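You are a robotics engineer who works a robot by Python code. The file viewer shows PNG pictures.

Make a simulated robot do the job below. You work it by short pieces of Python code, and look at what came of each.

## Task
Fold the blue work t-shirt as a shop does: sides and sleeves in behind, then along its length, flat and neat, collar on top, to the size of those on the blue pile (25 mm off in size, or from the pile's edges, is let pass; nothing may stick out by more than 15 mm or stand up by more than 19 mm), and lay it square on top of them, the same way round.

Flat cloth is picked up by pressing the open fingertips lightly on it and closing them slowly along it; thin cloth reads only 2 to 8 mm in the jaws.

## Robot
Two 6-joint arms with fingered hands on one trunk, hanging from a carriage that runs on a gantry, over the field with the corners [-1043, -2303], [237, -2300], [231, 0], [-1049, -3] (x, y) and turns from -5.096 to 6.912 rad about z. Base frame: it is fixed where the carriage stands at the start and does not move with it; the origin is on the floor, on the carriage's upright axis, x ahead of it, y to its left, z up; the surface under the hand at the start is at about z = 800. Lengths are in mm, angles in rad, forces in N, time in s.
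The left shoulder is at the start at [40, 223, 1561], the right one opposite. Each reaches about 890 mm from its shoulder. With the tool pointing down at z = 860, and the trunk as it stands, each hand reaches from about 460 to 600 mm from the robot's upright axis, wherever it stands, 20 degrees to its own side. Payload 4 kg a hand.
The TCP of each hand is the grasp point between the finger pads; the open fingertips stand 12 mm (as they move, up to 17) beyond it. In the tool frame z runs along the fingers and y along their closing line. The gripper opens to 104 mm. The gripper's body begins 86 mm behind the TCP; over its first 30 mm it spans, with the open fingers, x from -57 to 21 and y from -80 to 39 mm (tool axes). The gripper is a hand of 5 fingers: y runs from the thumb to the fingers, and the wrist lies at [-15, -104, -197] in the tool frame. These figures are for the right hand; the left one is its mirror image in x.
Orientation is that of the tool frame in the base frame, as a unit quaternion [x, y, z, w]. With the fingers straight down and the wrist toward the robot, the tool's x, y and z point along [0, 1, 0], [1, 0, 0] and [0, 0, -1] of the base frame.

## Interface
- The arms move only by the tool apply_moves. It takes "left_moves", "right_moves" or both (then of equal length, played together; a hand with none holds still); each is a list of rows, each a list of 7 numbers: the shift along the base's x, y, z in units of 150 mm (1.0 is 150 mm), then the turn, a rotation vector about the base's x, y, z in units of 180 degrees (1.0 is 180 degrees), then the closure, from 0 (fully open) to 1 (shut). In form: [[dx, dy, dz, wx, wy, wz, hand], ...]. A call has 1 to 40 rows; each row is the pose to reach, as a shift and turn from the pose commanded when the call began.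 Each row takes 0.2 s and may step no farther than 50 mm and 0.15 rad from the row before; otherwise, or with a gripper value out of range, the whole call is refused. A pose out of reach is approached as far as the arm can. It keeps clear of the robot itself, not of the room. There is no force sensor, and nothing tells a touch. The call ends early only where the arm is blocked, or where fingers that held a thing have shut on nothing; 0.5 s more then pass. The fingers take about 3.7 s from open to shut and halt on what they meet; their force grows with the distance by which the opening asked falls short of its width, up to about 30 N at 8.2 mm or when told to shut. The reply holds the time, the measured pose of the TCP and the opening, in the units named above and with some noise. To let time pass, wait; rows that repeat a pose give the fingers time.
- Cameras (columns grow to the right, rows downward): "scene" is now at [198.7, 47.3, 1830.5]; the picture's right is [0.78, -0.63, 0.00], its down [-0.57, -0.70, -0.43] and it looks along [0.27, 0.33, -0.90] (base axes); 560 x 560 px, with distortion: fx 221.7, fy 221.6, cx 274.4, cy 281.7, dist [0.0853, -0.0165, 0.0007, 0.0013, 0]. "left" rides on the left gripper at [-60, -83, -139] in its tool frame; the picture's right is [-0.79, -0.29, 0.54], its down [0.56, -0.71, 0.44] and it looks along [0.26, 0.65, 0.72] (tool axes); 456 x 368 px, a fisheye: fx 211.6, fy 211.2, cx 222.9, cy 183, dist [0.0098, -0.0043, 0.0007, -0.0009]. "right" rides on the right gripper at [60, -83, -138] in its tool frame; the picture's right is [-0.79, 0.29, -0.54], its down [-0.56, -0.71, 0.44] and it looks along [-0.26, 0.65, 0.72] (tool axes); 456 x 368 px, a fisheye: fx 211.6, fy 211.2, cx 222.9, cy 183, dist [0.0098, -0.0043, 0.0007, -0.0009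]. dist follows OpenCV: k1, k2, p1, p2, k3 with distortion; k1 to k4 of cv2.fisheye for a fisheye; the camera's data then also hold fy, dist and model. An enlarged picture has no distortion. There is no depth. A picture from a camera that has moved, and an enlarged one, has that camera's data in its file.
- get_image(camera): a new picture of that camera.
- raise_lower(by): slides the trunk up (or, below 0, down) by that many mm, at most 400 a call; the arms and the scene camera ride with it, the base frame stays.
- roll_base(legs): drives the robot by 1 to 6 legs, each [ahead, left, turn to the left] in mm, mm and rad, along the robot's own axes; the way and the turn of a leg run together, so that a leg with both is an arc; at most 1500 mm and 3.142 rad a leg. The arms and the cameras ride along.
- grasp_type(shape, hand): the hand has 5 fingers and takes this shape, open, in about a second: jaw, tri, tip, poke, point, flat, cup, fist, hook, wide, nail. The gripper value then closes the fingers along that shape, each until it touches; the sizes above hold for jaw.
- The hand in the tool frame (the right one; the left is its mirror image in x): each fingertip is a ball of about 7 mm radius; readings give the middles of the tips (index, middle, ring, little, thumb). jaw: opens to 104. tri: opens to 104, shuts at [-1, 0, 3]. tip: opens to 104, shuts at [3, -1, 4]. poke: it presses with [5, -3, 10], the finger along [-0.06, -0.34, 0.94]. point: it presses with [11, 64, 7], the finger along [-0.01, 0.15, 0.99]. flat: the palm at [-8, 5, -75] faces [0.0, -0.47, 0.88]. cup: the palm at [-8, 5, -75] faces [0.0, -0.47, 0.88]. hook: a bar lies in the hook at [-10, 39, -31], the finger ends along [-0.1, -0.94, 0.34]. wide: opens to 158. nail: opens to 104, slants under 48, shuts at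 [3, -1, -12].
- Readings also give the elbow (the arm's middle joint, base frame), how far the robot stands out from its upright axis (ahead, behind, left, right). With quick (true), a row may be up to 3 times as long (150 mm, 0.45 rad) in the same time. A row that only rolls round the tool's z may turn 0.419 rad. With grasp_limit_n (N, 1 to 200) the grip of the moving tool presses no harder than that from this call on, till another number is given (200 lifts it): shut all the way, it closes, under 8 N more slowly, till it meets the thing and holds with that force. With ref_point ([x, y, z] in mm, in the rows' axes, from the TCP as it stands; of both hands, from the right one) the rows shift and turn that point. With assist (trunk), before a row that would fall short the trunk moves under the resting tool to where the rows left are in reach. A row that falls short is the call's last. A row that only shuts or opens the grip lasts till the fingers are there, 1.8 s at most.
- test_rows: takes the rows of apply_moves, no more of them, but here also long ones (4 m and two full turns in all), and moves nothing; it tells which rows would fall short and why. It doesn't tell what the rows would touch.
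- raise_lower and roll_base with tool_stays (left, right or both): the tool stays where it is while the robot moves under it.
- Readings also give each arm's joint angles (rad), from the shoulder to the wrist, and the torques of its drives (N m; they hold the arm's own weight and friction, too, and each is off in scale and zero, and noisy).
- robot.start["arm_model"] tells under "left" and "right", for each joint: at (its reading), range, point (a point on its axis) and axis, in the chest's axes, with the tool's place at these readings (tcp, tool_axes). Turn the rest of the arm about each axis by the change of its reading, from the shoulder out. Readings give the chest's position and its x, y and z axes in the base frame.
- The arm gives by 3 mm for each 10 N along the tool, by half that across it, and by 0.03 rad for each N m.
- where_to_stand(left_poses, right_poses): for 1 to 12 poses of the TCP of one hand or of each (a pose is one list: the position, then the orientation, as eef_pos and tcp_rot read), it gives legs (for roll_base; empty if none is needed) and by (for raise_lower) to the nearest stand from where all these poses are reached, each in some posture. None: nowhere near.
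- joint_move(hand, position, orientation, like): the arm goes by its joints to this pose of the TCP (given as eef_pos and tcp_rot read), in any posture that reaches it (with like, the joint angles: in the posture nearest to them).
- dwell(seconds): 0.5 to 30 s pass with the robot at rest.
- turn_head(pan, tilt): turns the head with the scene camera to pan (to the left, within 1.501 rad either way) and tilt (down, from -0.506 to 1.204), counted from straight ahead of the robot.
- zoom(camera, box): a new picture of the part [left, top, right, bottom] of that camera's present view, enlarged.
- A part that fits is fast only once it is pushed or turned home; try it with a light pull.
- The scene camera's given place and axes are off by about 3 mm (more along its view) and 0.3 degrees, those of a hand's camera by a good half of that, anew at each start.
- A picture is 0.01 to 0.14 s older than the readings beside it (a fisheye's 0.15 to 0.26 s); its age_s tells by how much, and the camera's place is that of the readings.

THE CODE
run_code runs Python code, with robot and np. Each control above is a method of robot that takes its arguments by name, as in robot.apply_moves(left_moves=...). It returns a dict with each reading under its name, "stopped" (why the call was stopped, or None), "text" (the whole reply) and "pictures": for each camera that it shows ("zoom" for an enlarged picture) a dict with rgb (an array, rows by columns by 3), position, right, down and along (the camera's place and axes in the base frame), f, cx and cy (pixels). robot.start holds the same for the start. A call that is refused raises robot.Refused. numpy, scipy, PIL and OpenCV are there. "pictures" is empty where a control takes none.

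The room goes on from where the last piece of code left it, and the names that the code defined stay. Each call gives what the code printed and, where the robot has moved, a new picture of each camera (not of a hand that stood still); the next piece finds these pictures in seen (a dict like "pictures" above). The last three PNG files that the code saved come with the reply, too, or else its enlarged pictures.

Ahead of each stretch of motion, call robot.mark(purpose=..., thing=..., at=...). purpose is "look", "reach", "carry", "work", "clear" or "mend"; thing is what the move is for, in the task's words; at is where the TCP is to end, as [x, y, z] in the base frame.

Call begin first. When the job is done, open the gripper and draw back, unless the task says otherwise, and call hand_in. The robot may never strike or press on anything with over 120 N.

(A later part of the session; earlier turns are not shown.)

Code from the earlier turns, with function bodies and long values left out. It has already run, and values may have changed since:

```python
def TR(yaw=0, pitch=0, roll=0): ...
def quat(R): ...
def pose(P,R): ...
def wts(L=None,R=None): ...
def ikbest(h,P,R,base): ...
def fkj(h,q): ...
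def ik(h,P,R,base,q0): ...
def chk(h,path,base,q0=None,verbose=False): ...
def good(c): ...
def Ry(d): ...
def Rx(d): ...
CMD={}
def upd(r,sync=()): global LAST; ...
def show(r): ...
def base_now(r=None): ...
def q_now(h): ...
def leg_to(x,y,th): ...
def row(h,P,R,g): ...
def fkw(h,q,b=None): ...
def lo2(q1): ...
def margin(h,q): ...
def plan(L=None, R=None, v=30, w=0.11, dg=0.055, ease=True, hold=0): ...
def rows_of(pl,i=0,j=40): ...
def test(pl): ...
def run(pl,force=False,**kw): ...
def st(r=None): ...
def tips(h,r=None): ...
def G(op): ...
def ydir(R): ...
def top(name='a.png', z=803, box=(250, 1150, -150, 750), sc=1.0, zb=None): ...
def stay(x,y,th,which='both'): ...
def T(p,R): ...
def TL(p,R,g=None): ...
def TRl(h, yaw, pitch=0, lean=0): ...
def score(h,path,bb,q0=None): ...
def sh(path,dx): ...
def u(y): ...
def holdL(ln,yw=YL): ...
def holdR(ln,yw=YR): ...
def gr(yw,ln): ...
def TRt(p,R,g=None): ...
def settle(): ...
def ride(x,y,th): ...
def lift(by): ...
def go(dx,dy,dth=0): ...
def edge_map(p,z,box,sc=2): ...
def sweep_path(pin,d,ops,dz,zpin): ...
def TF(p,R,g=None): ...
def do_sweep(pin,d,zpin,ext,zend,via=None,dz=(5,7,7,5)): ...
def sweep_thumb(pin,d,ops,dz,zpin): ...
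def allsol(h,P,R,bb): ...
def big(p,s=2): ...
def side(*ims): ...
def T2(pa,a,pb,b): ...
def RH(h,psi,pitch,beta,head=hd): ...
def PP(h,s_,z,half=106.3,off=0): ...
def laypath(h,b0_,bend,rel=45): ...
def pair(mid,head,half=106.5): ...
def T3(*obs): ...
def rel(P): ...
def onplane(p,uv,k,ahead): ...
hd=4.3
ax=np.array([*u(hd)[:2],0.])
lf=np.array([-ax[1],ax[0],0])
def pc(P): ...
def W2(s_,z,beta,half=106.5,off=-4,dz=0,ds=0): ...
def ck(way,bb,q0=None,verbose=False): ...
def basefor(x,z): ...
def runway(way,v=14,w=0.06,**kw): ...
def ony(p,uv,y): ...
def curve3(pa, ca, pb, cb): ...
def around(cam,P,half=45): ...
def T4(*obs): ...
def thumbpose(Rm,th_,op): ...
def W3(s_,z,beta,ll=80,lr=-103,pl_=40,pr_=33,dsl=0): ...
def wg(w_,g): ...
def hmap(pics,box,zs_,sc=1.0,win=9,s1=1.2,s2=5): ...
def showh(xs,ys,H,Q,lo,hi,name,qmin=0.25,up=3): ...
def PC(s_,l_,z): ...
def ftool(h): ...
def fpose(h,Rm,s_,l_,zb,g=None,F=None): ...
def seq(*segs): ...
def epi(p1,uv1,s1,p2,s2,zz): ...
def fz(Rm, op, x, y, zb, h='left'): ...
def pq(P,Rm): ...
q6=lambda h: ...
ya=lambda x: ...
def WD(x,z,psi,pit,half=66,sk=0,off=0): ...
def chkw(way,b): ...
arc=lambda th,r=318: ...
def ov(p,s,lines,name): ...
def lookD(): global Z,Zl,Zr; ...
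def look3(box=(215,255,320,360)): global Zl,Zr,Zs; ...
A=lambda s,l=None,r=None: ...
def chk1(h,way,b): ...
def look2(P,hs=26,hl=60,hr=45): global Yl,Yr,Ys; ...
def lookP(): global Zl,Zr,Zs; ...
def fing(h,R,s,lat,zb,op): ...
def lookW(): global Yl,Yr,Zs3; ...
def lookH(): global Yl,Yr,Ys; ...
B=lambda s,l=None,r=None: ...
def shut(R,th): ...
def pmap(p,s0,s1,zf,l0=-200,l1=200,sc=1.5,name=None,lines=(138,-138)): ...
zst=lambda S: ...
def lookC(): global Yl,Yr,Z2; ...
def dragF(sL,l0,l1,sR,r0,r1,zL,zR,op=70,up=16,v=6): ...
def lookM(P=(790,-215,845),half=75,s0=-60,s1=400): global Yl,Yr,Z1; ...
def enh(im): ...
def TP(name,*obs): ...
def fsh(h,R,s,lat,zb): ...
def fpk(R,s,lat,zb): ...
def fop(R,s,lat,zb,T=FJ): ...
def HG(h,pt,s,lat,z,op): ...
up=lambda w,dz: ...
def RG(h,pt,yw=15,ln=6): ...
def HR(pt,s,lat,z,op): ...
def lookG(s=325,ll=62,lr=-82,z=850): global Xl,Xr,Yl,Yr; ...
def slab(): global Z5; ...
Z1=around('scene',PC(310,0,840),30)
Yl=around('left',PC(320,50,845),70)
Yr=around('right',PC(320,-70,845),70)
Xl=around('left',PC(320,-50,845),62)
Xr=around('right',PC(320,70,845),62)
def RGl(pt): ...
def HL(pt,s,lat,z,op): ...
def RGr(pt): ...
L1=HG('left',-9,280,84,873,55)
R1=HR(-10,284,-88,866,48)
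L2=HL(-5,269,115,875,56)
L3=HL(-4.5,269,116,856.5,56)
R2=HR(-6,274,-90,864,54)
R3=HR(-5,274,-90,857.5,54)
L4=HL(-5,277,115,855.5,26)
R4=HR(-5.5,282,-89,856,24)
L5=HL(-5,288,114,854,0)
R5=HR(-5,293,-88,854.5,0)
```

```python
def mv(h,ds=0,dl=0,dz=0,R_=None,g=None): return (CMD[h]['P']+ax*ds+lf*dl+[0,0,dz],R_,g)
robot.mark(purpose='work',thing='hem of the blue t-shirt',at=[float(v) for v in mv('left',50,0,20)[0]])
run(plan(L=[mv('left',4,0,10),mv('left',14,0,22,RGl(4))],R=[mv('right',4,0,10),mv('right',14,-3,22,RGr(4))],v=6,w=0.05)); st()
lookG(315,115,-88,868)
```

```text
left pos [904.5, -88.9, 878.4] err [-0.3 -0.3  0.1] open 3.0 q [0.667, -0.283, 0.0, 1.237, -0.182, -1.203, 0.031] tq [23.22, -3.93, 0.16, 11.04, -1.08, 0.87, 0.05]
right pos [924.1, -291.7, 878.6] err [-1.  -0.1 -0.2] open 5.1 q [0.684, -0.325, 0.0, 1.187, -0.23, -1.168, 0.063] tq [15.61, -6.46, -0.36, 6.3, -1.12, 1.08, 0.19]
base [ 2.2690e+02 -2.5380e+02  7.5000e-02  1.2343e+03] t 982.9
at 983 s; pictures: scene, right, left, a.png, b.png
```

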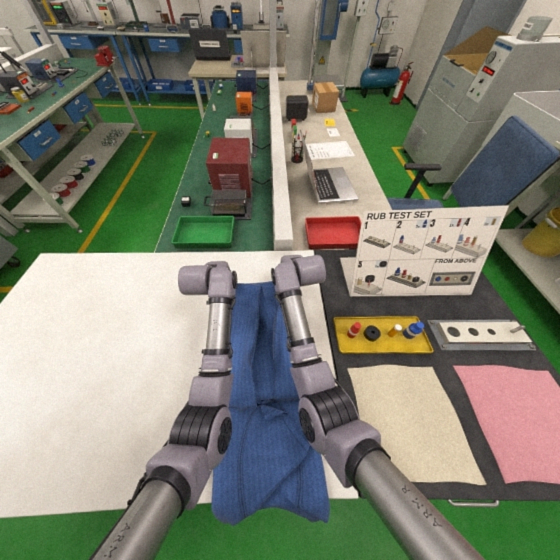

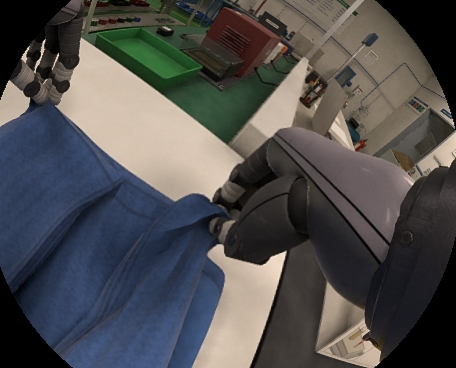

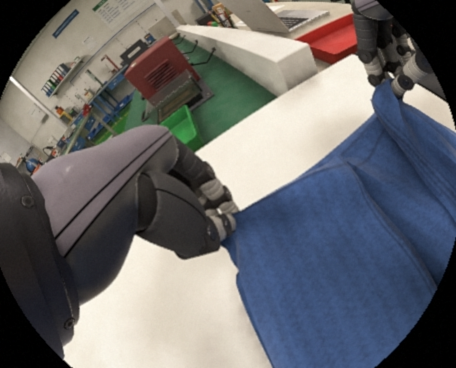

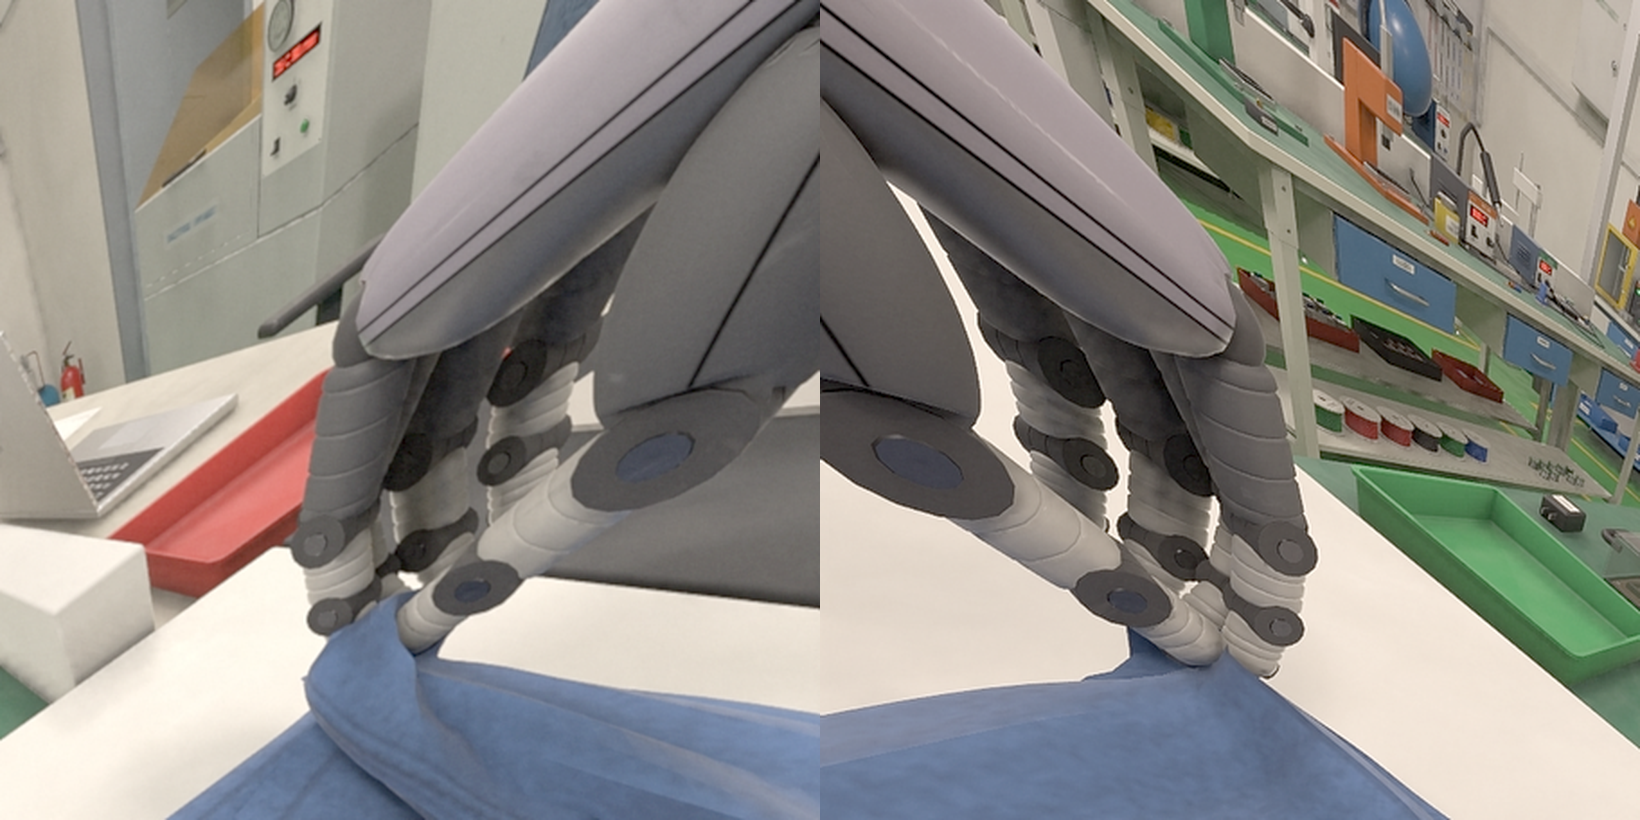

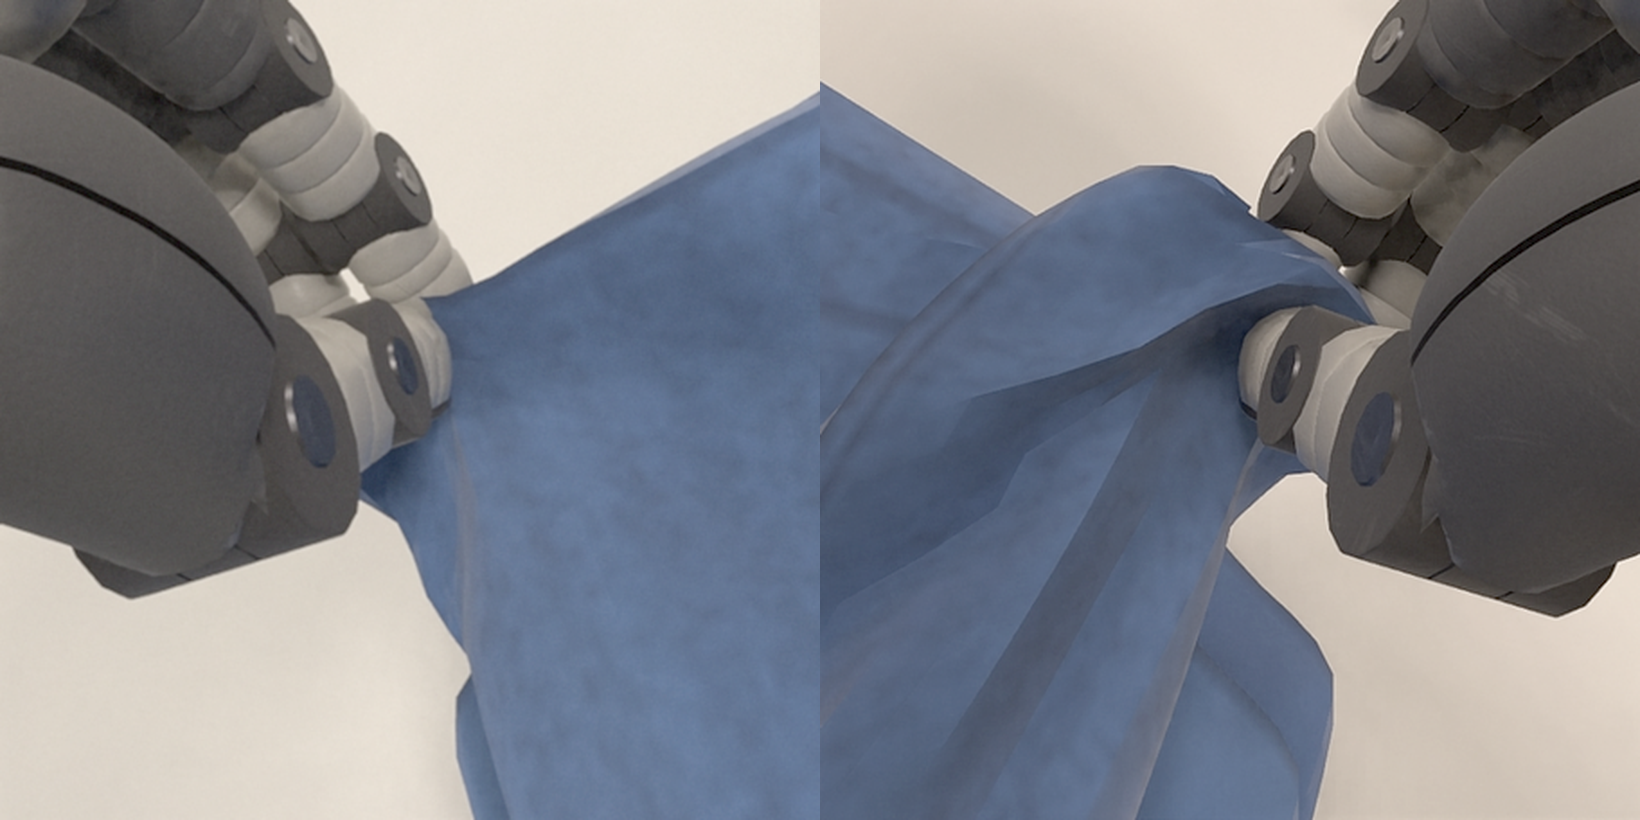

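```python
run(plan(L=[mv('left',32,2,-4,RGl(12))],R=[mv('right',32,-9,-4,RGr(12))],v=6,w=0.05)); st()
Z1=around('scene',PC(200,0,850),62); side(big(Z1,1.6),pmap(Z1,0,400,zst,sc=2.2)).save('/tmp/a.png')
Yl=around('left',PC(320,0,850),110); Yr=around('right',PC(320,0,850),110); side(big(Yl,1.8),big(Yr,1.8)).save('/tmp/b.png')
side(pmap(Yl,250,400,843,l0=-160,l1=160,sc=2.7),pmap(Yr,250,400,843,l0=-160,l1=160,sc=2.7)).save('/tmp/c.png')
```

```text
left pos [936.2, -84.2, 873.8] err [-0.4 -0.  -0.5] open 3.0 q [0.672, -0.26, 0.0, 1.161, -0.155, -0.991, 0.026] tq [24.27, -3.37, 0.2, 11.63, -1.15, 1.11, 0.09]
right pos [957.0, -299.1, 874.7] err [-0.7 -0.9 -0.1] open 4.8 q [0.688, -0.288, 0.0, 1.119, -0.199, -0.958, 0.051] tq [14.3, -5.33, -0.42, 6.9, -1.22, 1.26, 0.24]
base [ 2.2680e+02 -2.5370e+02  7.5000e-02  1.2343e+03] t 984.8
at 985 s; pictures: scene, right, left, a.png, b.png, c.png
```

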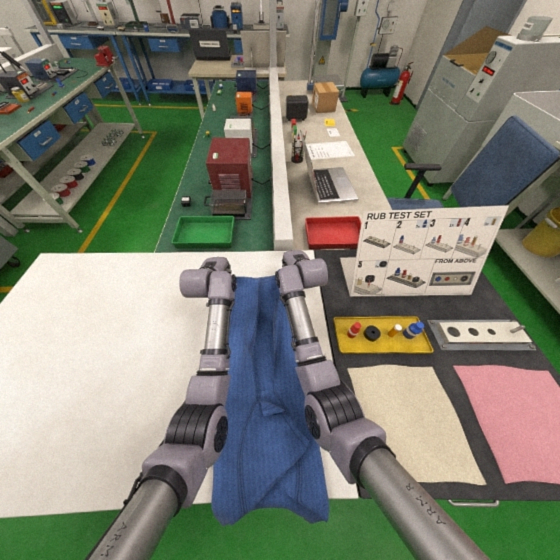

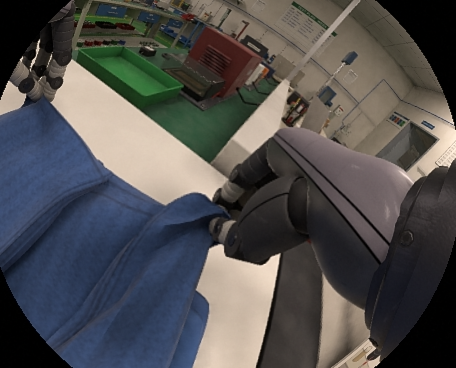

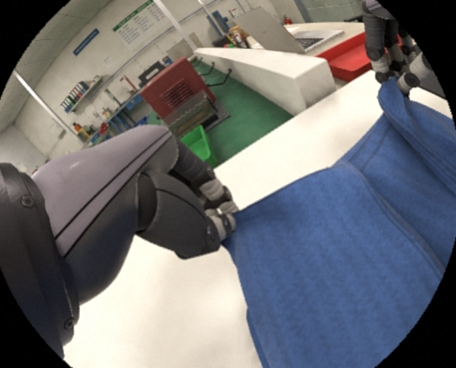

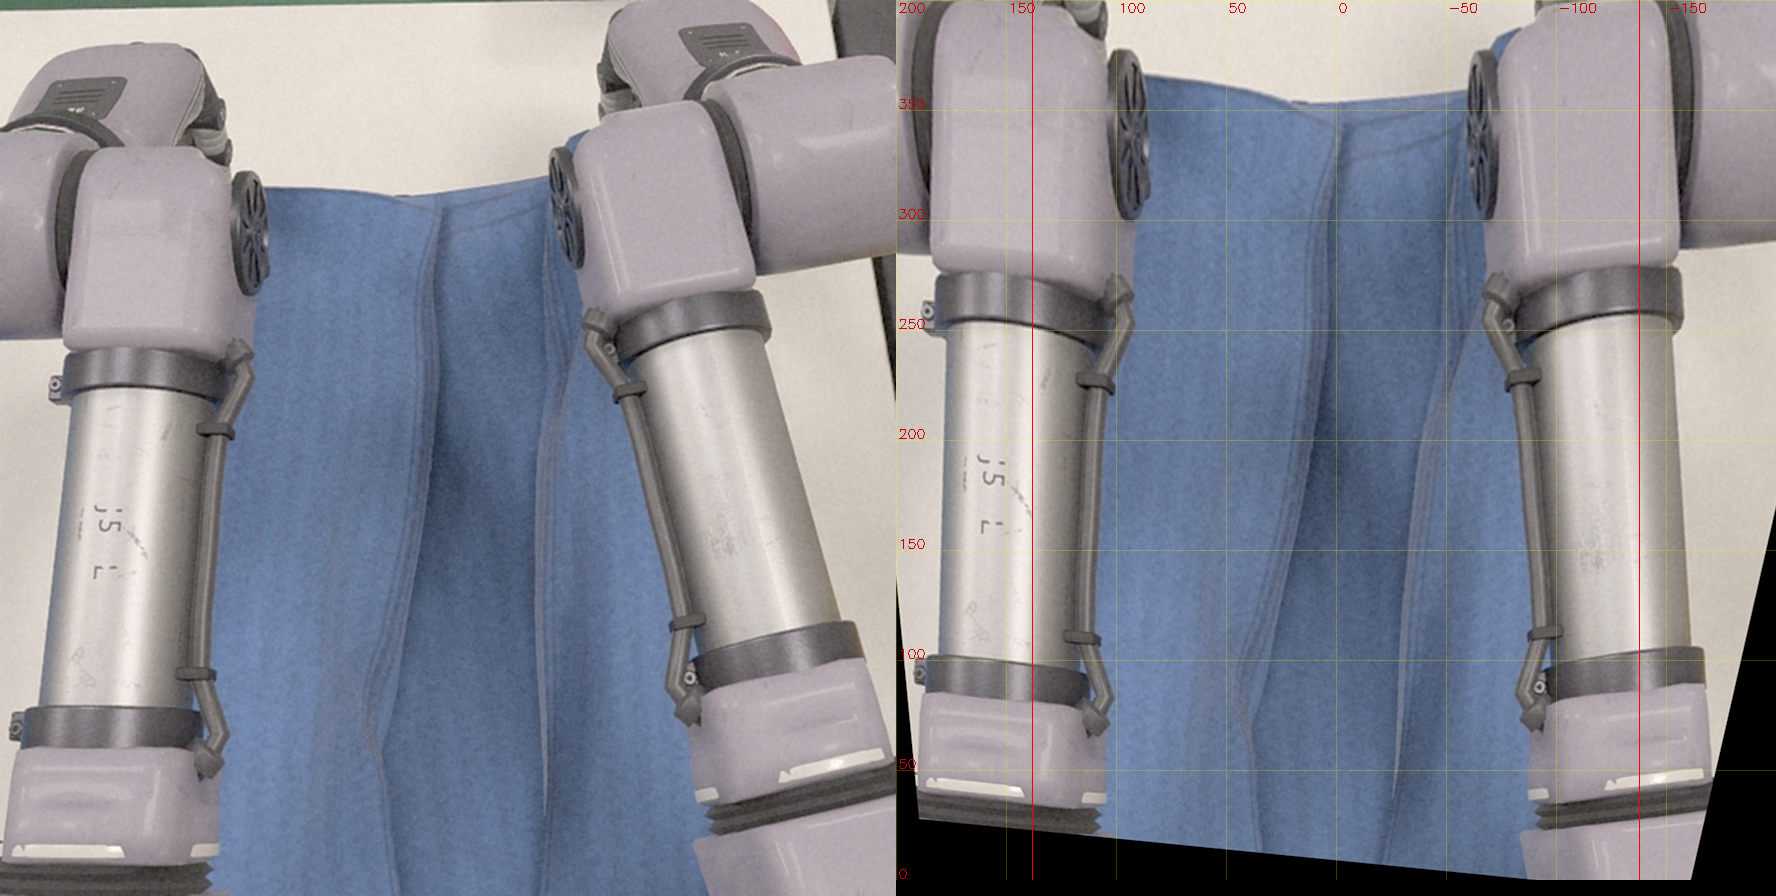

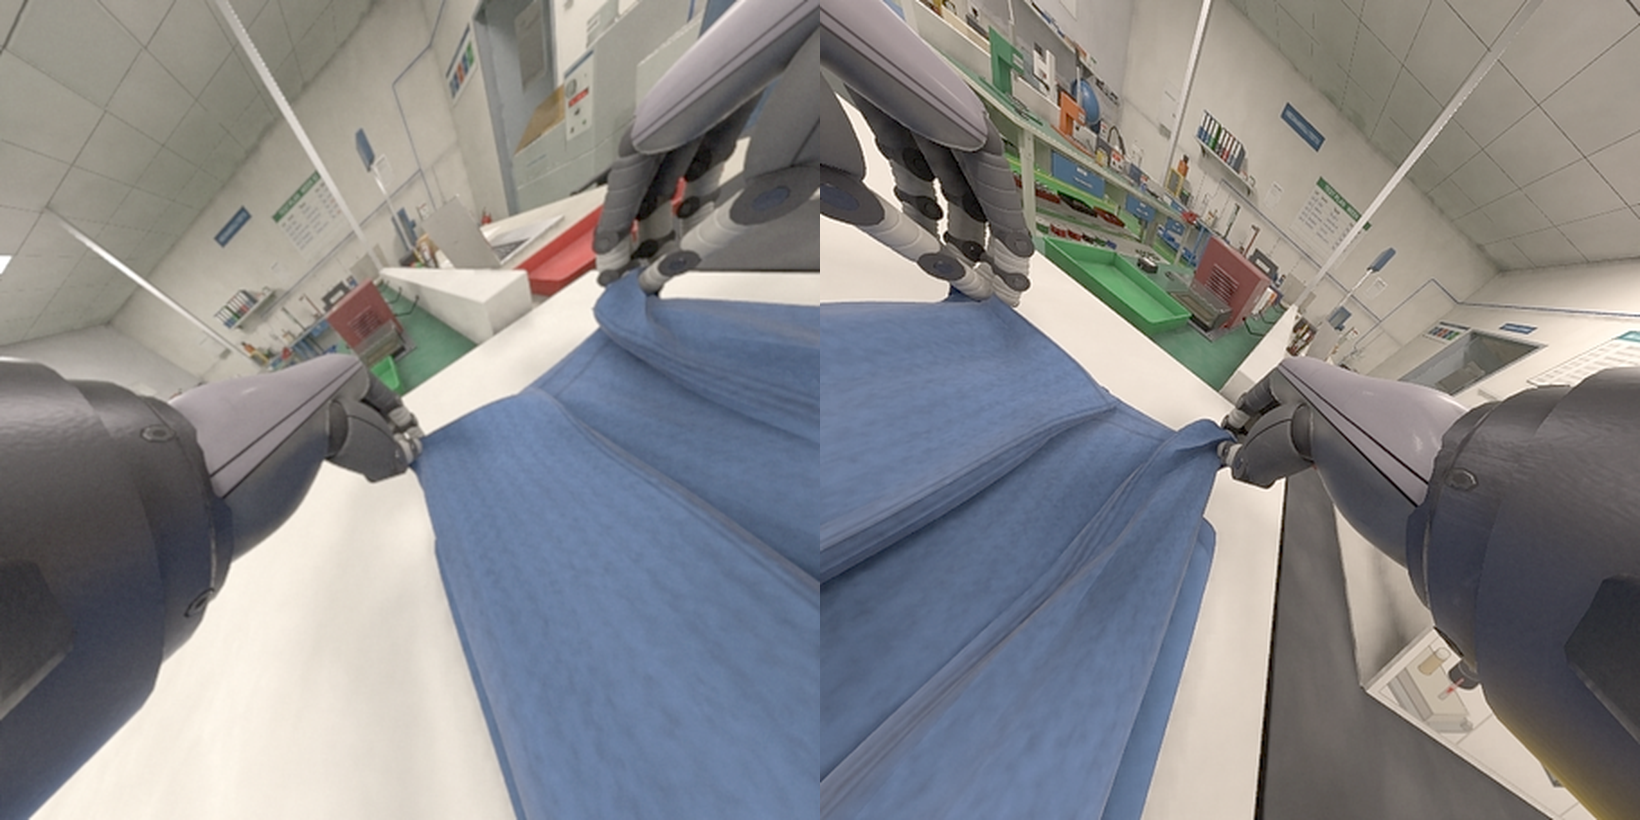

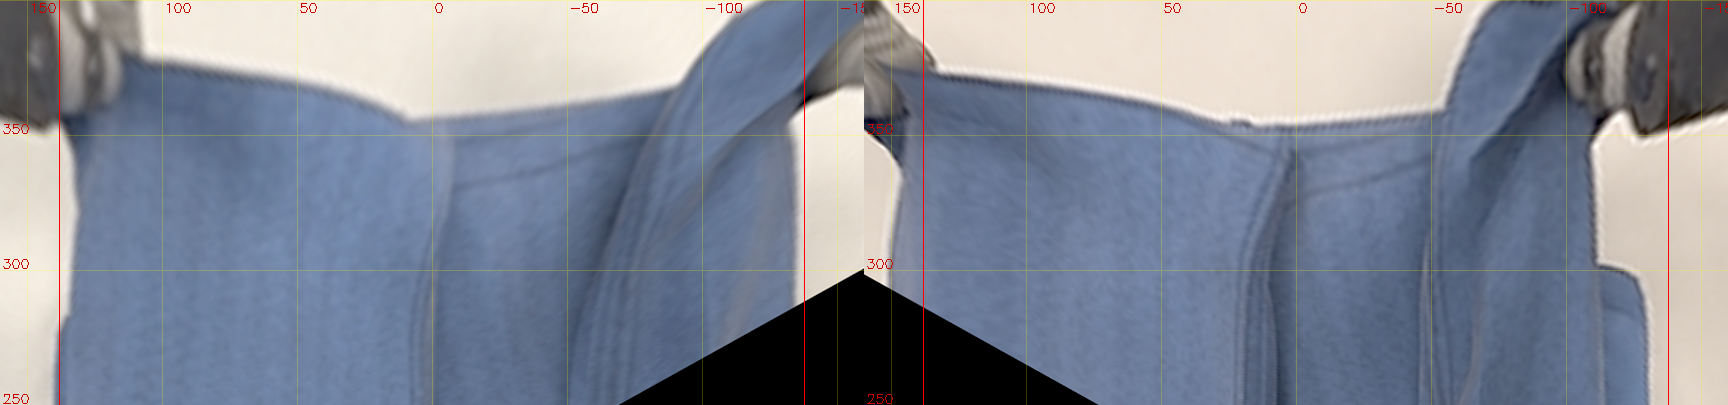

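```python
La=mv('left',-3,1,-17,RGl(2)); Ra_=mv('right',0,-2,-10,RGr(8))
Lb=(La[0]+ax*2,RGl(-2),G(40)); Lc=(La[0]+ax*0+[0,0,8],RGl(-8),G(62)); Ld=HG('left',-13,296,84,880,66)
chk1('left',[La,Lb,Lc,Ld],base_now())
pl=seq(dict(L=[La],R=[Ra_],v=7,w=0.06),dict(L=[Lb,Lc,Ld],R=[Ra_]*3,v=9,w=0.06,dg=0.05))
robot.mark(purpose='reach',thing='hem of the blue t-shirt',at=[float(v) for v in Ld[0]])
run(pl); st(); print(np.round([pc(p) for p in tips('left')]))
Yl=around('left',PC(335,60,845),70); Xr=around('right',PC(335,70,845),56); side(big(Yl,1.8),big(Xr,1.8)).save('/tmp/a.png')
side(pmap(Yl,280,400,840,l0=-40,l1=150,sc=4.5),pmap(Xr,280,400,840,l0=-40,l1=150,sc=4.5)).save('/tmp/b.png')
```

```text
left [934. -83. 857.] e 0.1 [ 0.78 -0.24  0.99 -0.15 -1.09  0.07] elb [ 511.  -92. 1017.] wr [ 823.  -53. 1049.]
left [936. -83. 857.] e 0.0 [ 0.84 -0.24  0.89 -0.14 -1.13  0.08] elb [ 525.  -88. 1034.] wr [ 838.  -53. 1057.]
left [934. -83. 865.] e 0.0 [ 0.94 -0.23  0.76 -0.12 -1.2   0.1 ] elb [ 543.  -84. 1061.] wr [ 858.  -54. 1074.]
left [ 933. -126.  874.] e 0.0 [ 1.11 -0.26  0.48 -0.01 -1.19 -0.01] elb [ 567.  -92. 1113.] wr [ 882.  -81. 1087.]
left pos [932.2, -126.4, 873.5] err [-0.6 -0.1 -0.2] open 65.3 q [1.103, -0.257, 0.0, 0.496, -0.007, -1.194, -0.007] tq [27.52, -2.8, 0.23, 11.75, -1.03, 0.63, 0.04]
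right pos [957.7, -300.2, 865.6] err [-0.1 -0.   0.8] open 4.8 q [0.731, -0.276, 0.0, 1.044, -0.183, -0.997, 0.068] tq [15.71, -4.76, 0.21, 6.86, -1.14, 1.01, 0.25]
base [ 2.2700e+02 -2.5360e+02  7.5000e-02  1.2343e+03] t 989.9
[[369.  55. 861.]
 [374.  73. 860.]
 [379.  92. 862.]
 [387. 114. 870.]
 [295.  85. 879.]]
at 990 s; pictures: scene, right, left, a.png, b.png
```

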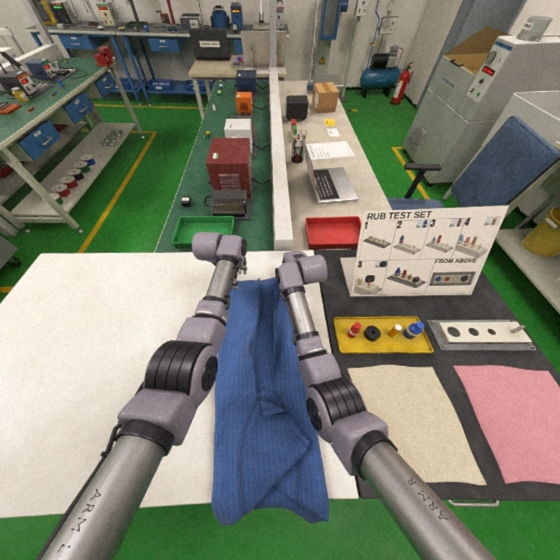

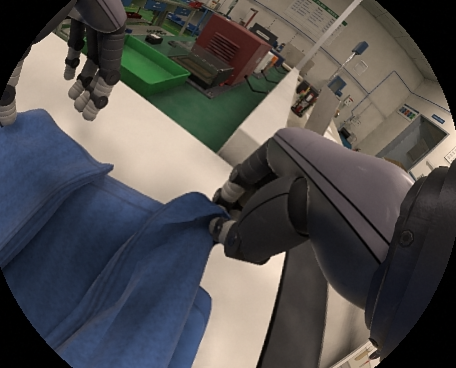

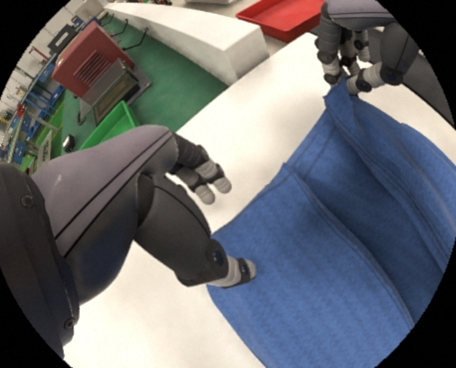

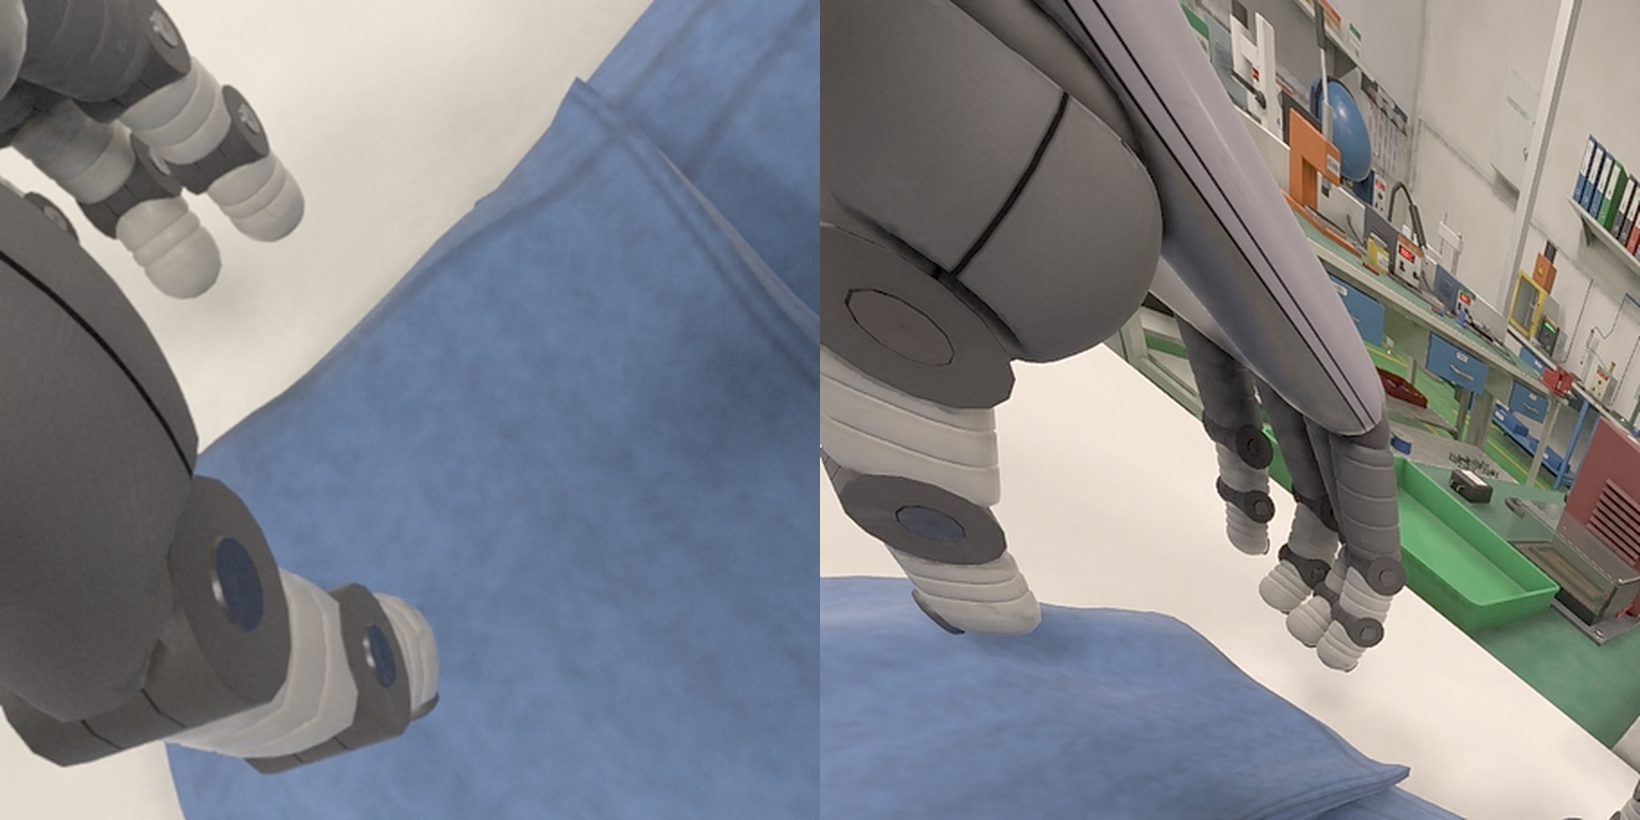

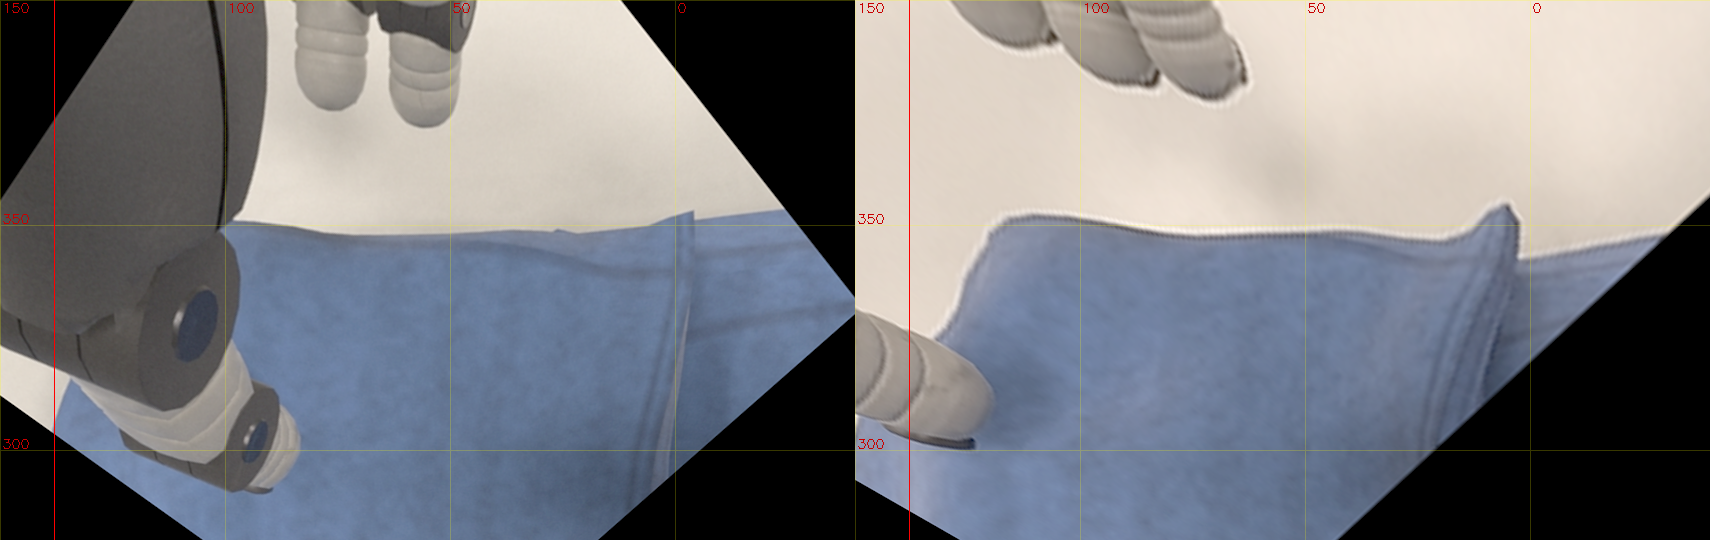

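```python
def RGl(pt): return TRl('left',-6+hd,pt,4)
P1=HL(-15,305,68,874,44); P2=HL(-16,305,68,854.5,44); P3=HL(-16,290,68,855.5,44); P4=HL(-5,280,68,857,44)
P5=HL(-3,298,67,856,18); P6=HL(-1,310,66,854,0)
chk1('left',[P1,P2,P3,P4,P6],base_now())
for w_,op in ((P2,44),(P3,44),(P4,44),(P5,18),(P6,0)):
    print([np.round(pc(w_[0]+w_[1]@np.array([-x,op/2+8,zz]))) for x,zz in ((8.5,3),(-10,3),(-28,0))])
pl=seq(dict(L=[P1],v=9,dg=0.045,hold=2),dict(L=[P2],v=7),dict(L=[P3,P4],v=5,w=0.04))
print(test(pl))
```

```text
left [ 933. -135.  869.] e 0.0 [ 1.16 -0.29  0.35 -0.12 -1.14  0.2 ] elb [ 571. -103. 1129.] wr [ 883. -105. 1085.]
left [ 933. -135.  849.] e 4.1 [ 1.18 -0.29  0.25 -0.12 -1.06  0.21] elb [ 573. -101. 1135.] wr [ 881. -104. 1066.]
left [ 918. -136.  850.] e 0.3 [ 1.05 -0.3   0.5  -0.15 -1.2   0.19] elb [ 558. -106. 1098.] wr [ 872. -106. 1067.]
left [ 908. -137.  857.] e 0.1 [ 0.79 -0.34  0.97 -0.23 -1.22  0.12] elb [ 509. -124. 1027.] wr [ 822. -106. 1061.]
left [ 916. -136.  857.] e 0.0 [ 0.76 -0.34  0.99 -0.24 -1.15  0.11] elb [ 503. -125. 1020.] wr [ 816. -104. 1054.]
[array([362.,  54., 838.]), array([363.,  72., 837.]), array([366.,  90., 839.])]
[array([347.,  54., 840.]), array([348.,  72., 838.]), array([351.,  90., 840.])]
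[array([339.,  53., 852.]), array([340.,  72., 851.]), array([342.,  90., 853.])]
[array([331.,  55., 855.]), array([333.,  73., 854.]), array([335.,  91., 855.])]
[array([325.,  56., 854.]), array([327.,  74., 853.]), array([329.,  92., 855.])]
['left hand would fall short: row 11, 12, 13 (row 11: the arm is stretched; short by 7.0 mm and 0.0 rad; another posture of the arm reaches the last pose; with assist the robot looks for a place from which the rows are in reach)']
at 990 s; pictures: scene
```

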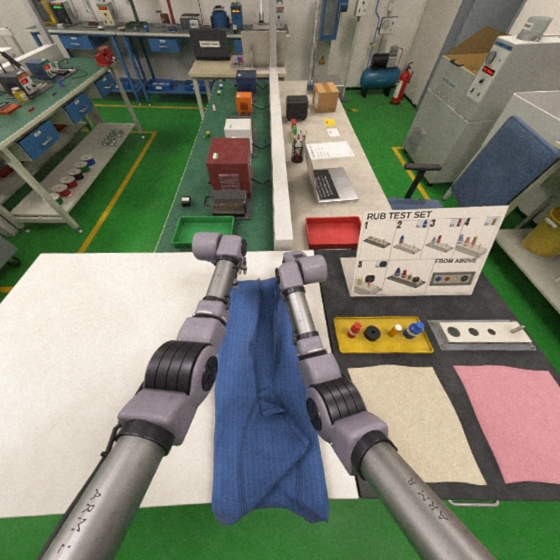

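```python
P1=HL(-12,302,68,874,46); P2=HL(-13,301,68,853.5,46); P3=HL(-17,288,68,855.5,46); P4=HL(-6,278,68,857,46)
pl=seq(dict(L=[P1],v=9,dg=0.045,hold=2),dict(L=[P2],v=7),dict(L=[P3,P4],v=5,w=0.04))
run(pl); st(); print(np.round([pc(p) for p in tips('left')]))
Yl=around('left',PC(325,60,850),66); Xr=around('right',PC(325,65,850),46); side(big(Yl,1.8),big(Xr,1.8)).save('/tmp/a.png')
```

```text
left pos [907.4, -137.0, 856.7] err [ 0.1  0.1 -0. ] open 47.4 q [0.798, -0.339, 0.0, 0.951, -0.232, -1.229, 0.119] tq [24.93, -5.13, 0.02, 11.43, -1.29, 0.74, -0.05]
right pos [958.0, -300.5, 865.7] err [ 0.2 -0.3  0.9] open 4.8 q [0.731, -0.274, 0.0, 1.044, -0.183, -0.997, 0.068] tq [16.09, -5.28, 0.58, 6.62, -1.05, 1.13, 0.08]
base [ 2.2720e+02 -2.5370e+02  7.5000e-02  1.2343e+03] t 994.8
[[337.  53. 850.]
 [339.  72. 849.]
 [343.  91. 851.]
 [346. 112. 862.]
 [278.  68. 856.]]
at 995 s; pictures: scene, left, a.png
```

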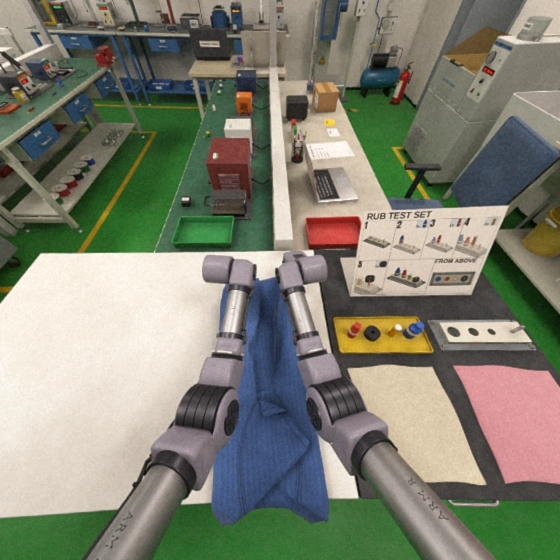

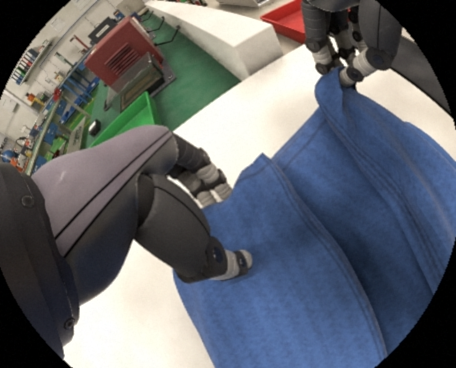

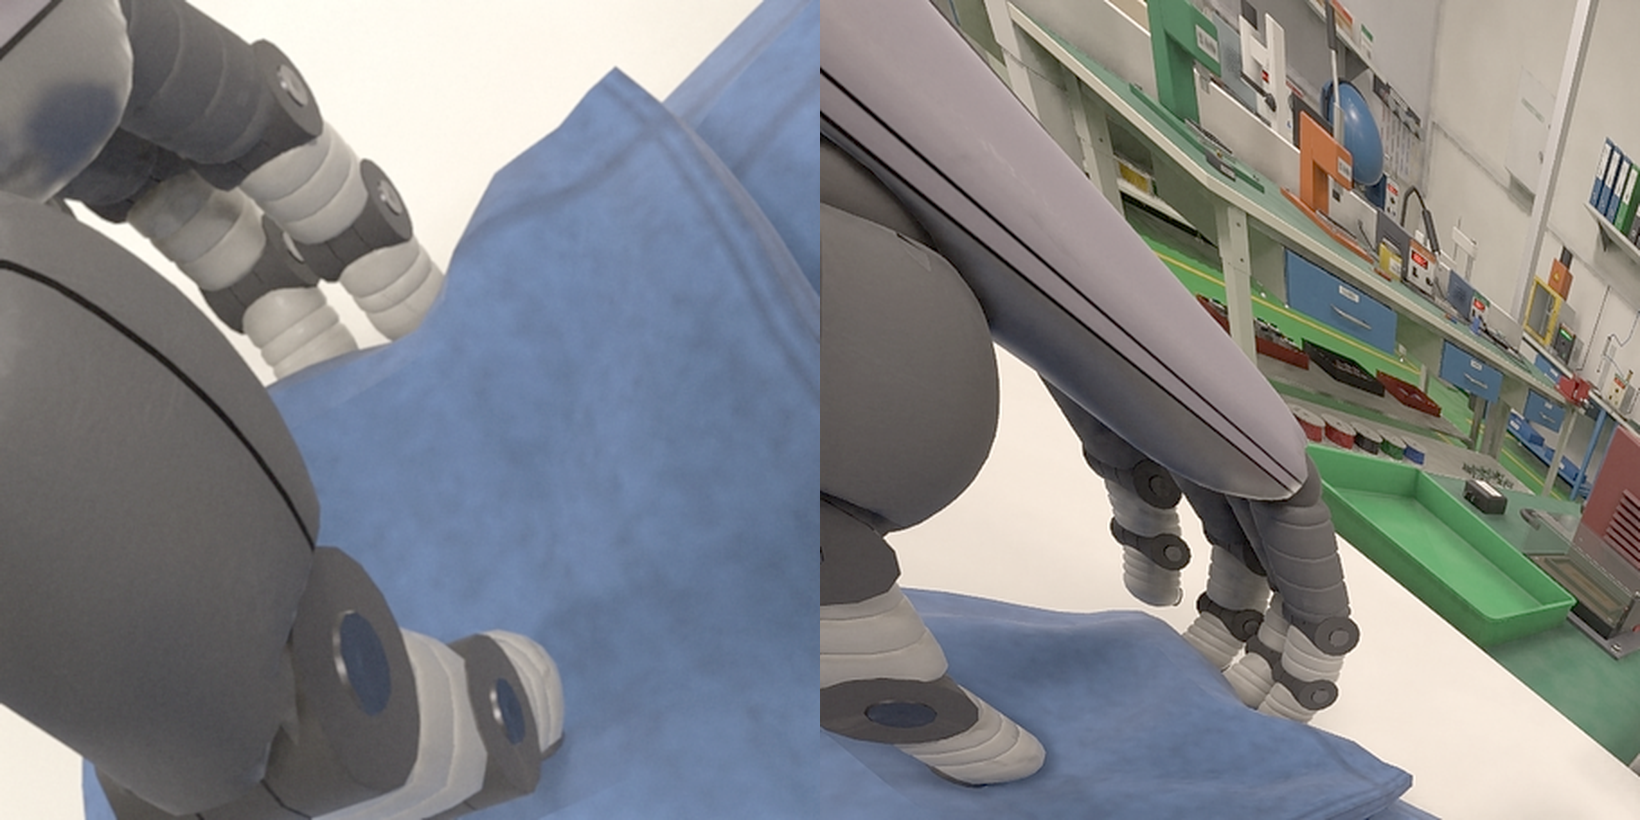

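```python
def HF(sf,zf,zt,op,lat=68):
    D=op+16; pt=-np.degrees(np.arcsin((zt-zf-1.0)/D)); R_=RGl(pt)
    w=thumbpose(R_,PC(0,lat,zt),op); m=w[0]+R_@np.array([10,op/2+8,3.])
    return (w[0]+ax*(sf-pc(m)[0]),R_,w[2])
Q=[HF(351,846,857,62),HF(347,831.5,856.5,62),HF(337,831,856.5,62),HF(336,845,858,60),HF(330,853,859,50)]
chk1('left',Q,base_now())
for w_,op in zip(Q,(62,62,62,60,50)):
    print([np.round(pc(w_[0]+w_[1]@np.array([-x,y_,zz]))) for x,y_,zz in ((8.5,op/2+8,3),(-10,op/2+8,3),(-28,op/2+8,0),(0,-op/2-8,3))])
pl=seq(dict(L=Q[:1],v=7,dg=0.045,hold=1),dict(L=Q[1:3],v=5,w=0.04))
print(test(pl)); run(pl); st(); print(np.round([pc(p) for p in tips('left')]))
Yl=around('left',PC(325,60,845),66); Xr=around('right',PC(325,65,845),46); side(big(Yl,1.8),big(Xr,1.8)).save('/tmp/a.png')
```

```text
left [ 910. -138.  855.] e 0.0 [ 0.83 -0.33  0.89 -0.22 -1.23  0.13] elb [ 519. -121. 1037.] wr [ 833. -107. 1062.]
left [ 909. -138.  847.] e 0.0 [ 1.04 -0.3   0.52 -0.15 -1.24  0.19] elb [ 556. -108. 1094.] wr [ 870. -108. 1066.]
left [ 899. -138.  847.] e 0.0 [ 0.98 -0.31  0.63 -0.16 -1.3   0.18] elb [ 546. -111. 1077.] wr [ 862. -109. 1066.]
left [ 897. -139.  855.] e 0.0 [ 0.8  -0.34  0.95 -0.23 -1.29  0.12] elb [ 512. -124. 1031.] wr [ 825. -108. 1065.]
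left [ 895. -138.  859.] e 0.0 [ 0.73 -0.36  1.07 -0.25 -1.25  0.09] elb [ 496. -131. 1014.] wr [ 806. -107. 1063.]
[array([349.,  52., 848.]), array([351.,  70., 846.]), array([353.,  88., 848.]), array([273.,  68., 857.])]
[array([346.,  52., 833.]), array([347.,  70., 832.]), array([350.,  88., 834.]), array([272.,  68., 856.])]
[array([335.,  52., 833.]), array([337.,  70., 831.]), array([339.,  88., 833.]), array([262.,  68., 856.])]
[array([334.,  52., 847.]), array([336.,  70., 845.]), array([338.,  88., 847.]), array([260.,  68., 858.])]
[array([328.,  53., 855.]), array([330.,  71., 853.]), array([332.,  89., 855.]), array([264.,  68., 859.])]
['every row is in reach']
left pos [899.2, -138.7, 847.0] err [ 0.6 -0.3 -0.1] open 61.9 q [0.977, -0.311, 0.0, 0.635, -0.164, -1.299, 0.176] tq [24.57, -3.88, 0.06, 10.45, -1.07, -0.09, -0.09]
right pos [958.2, -300.4, 865.8] err [ 0.4 -0.2  1. ] open 4.8 q [0.731, -0.274, 0.0, 1.044, -0.183, -0.997, 0.068] tq [15.78, -5.35, -0.88, 6.65, -1.09, 1.16, 0.2]
base [ 2.2730e+02 -2.5370e+02  7.5000e-02  1.2343e+03] t 998.7
[[336.  51. 831.]
 [336.  70. 831.]
 [339.  89. 832.]
 [345. 112. 843.]
 [263.  67. 856.]]
at 999 s; pictures: scene, left, a.png
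```

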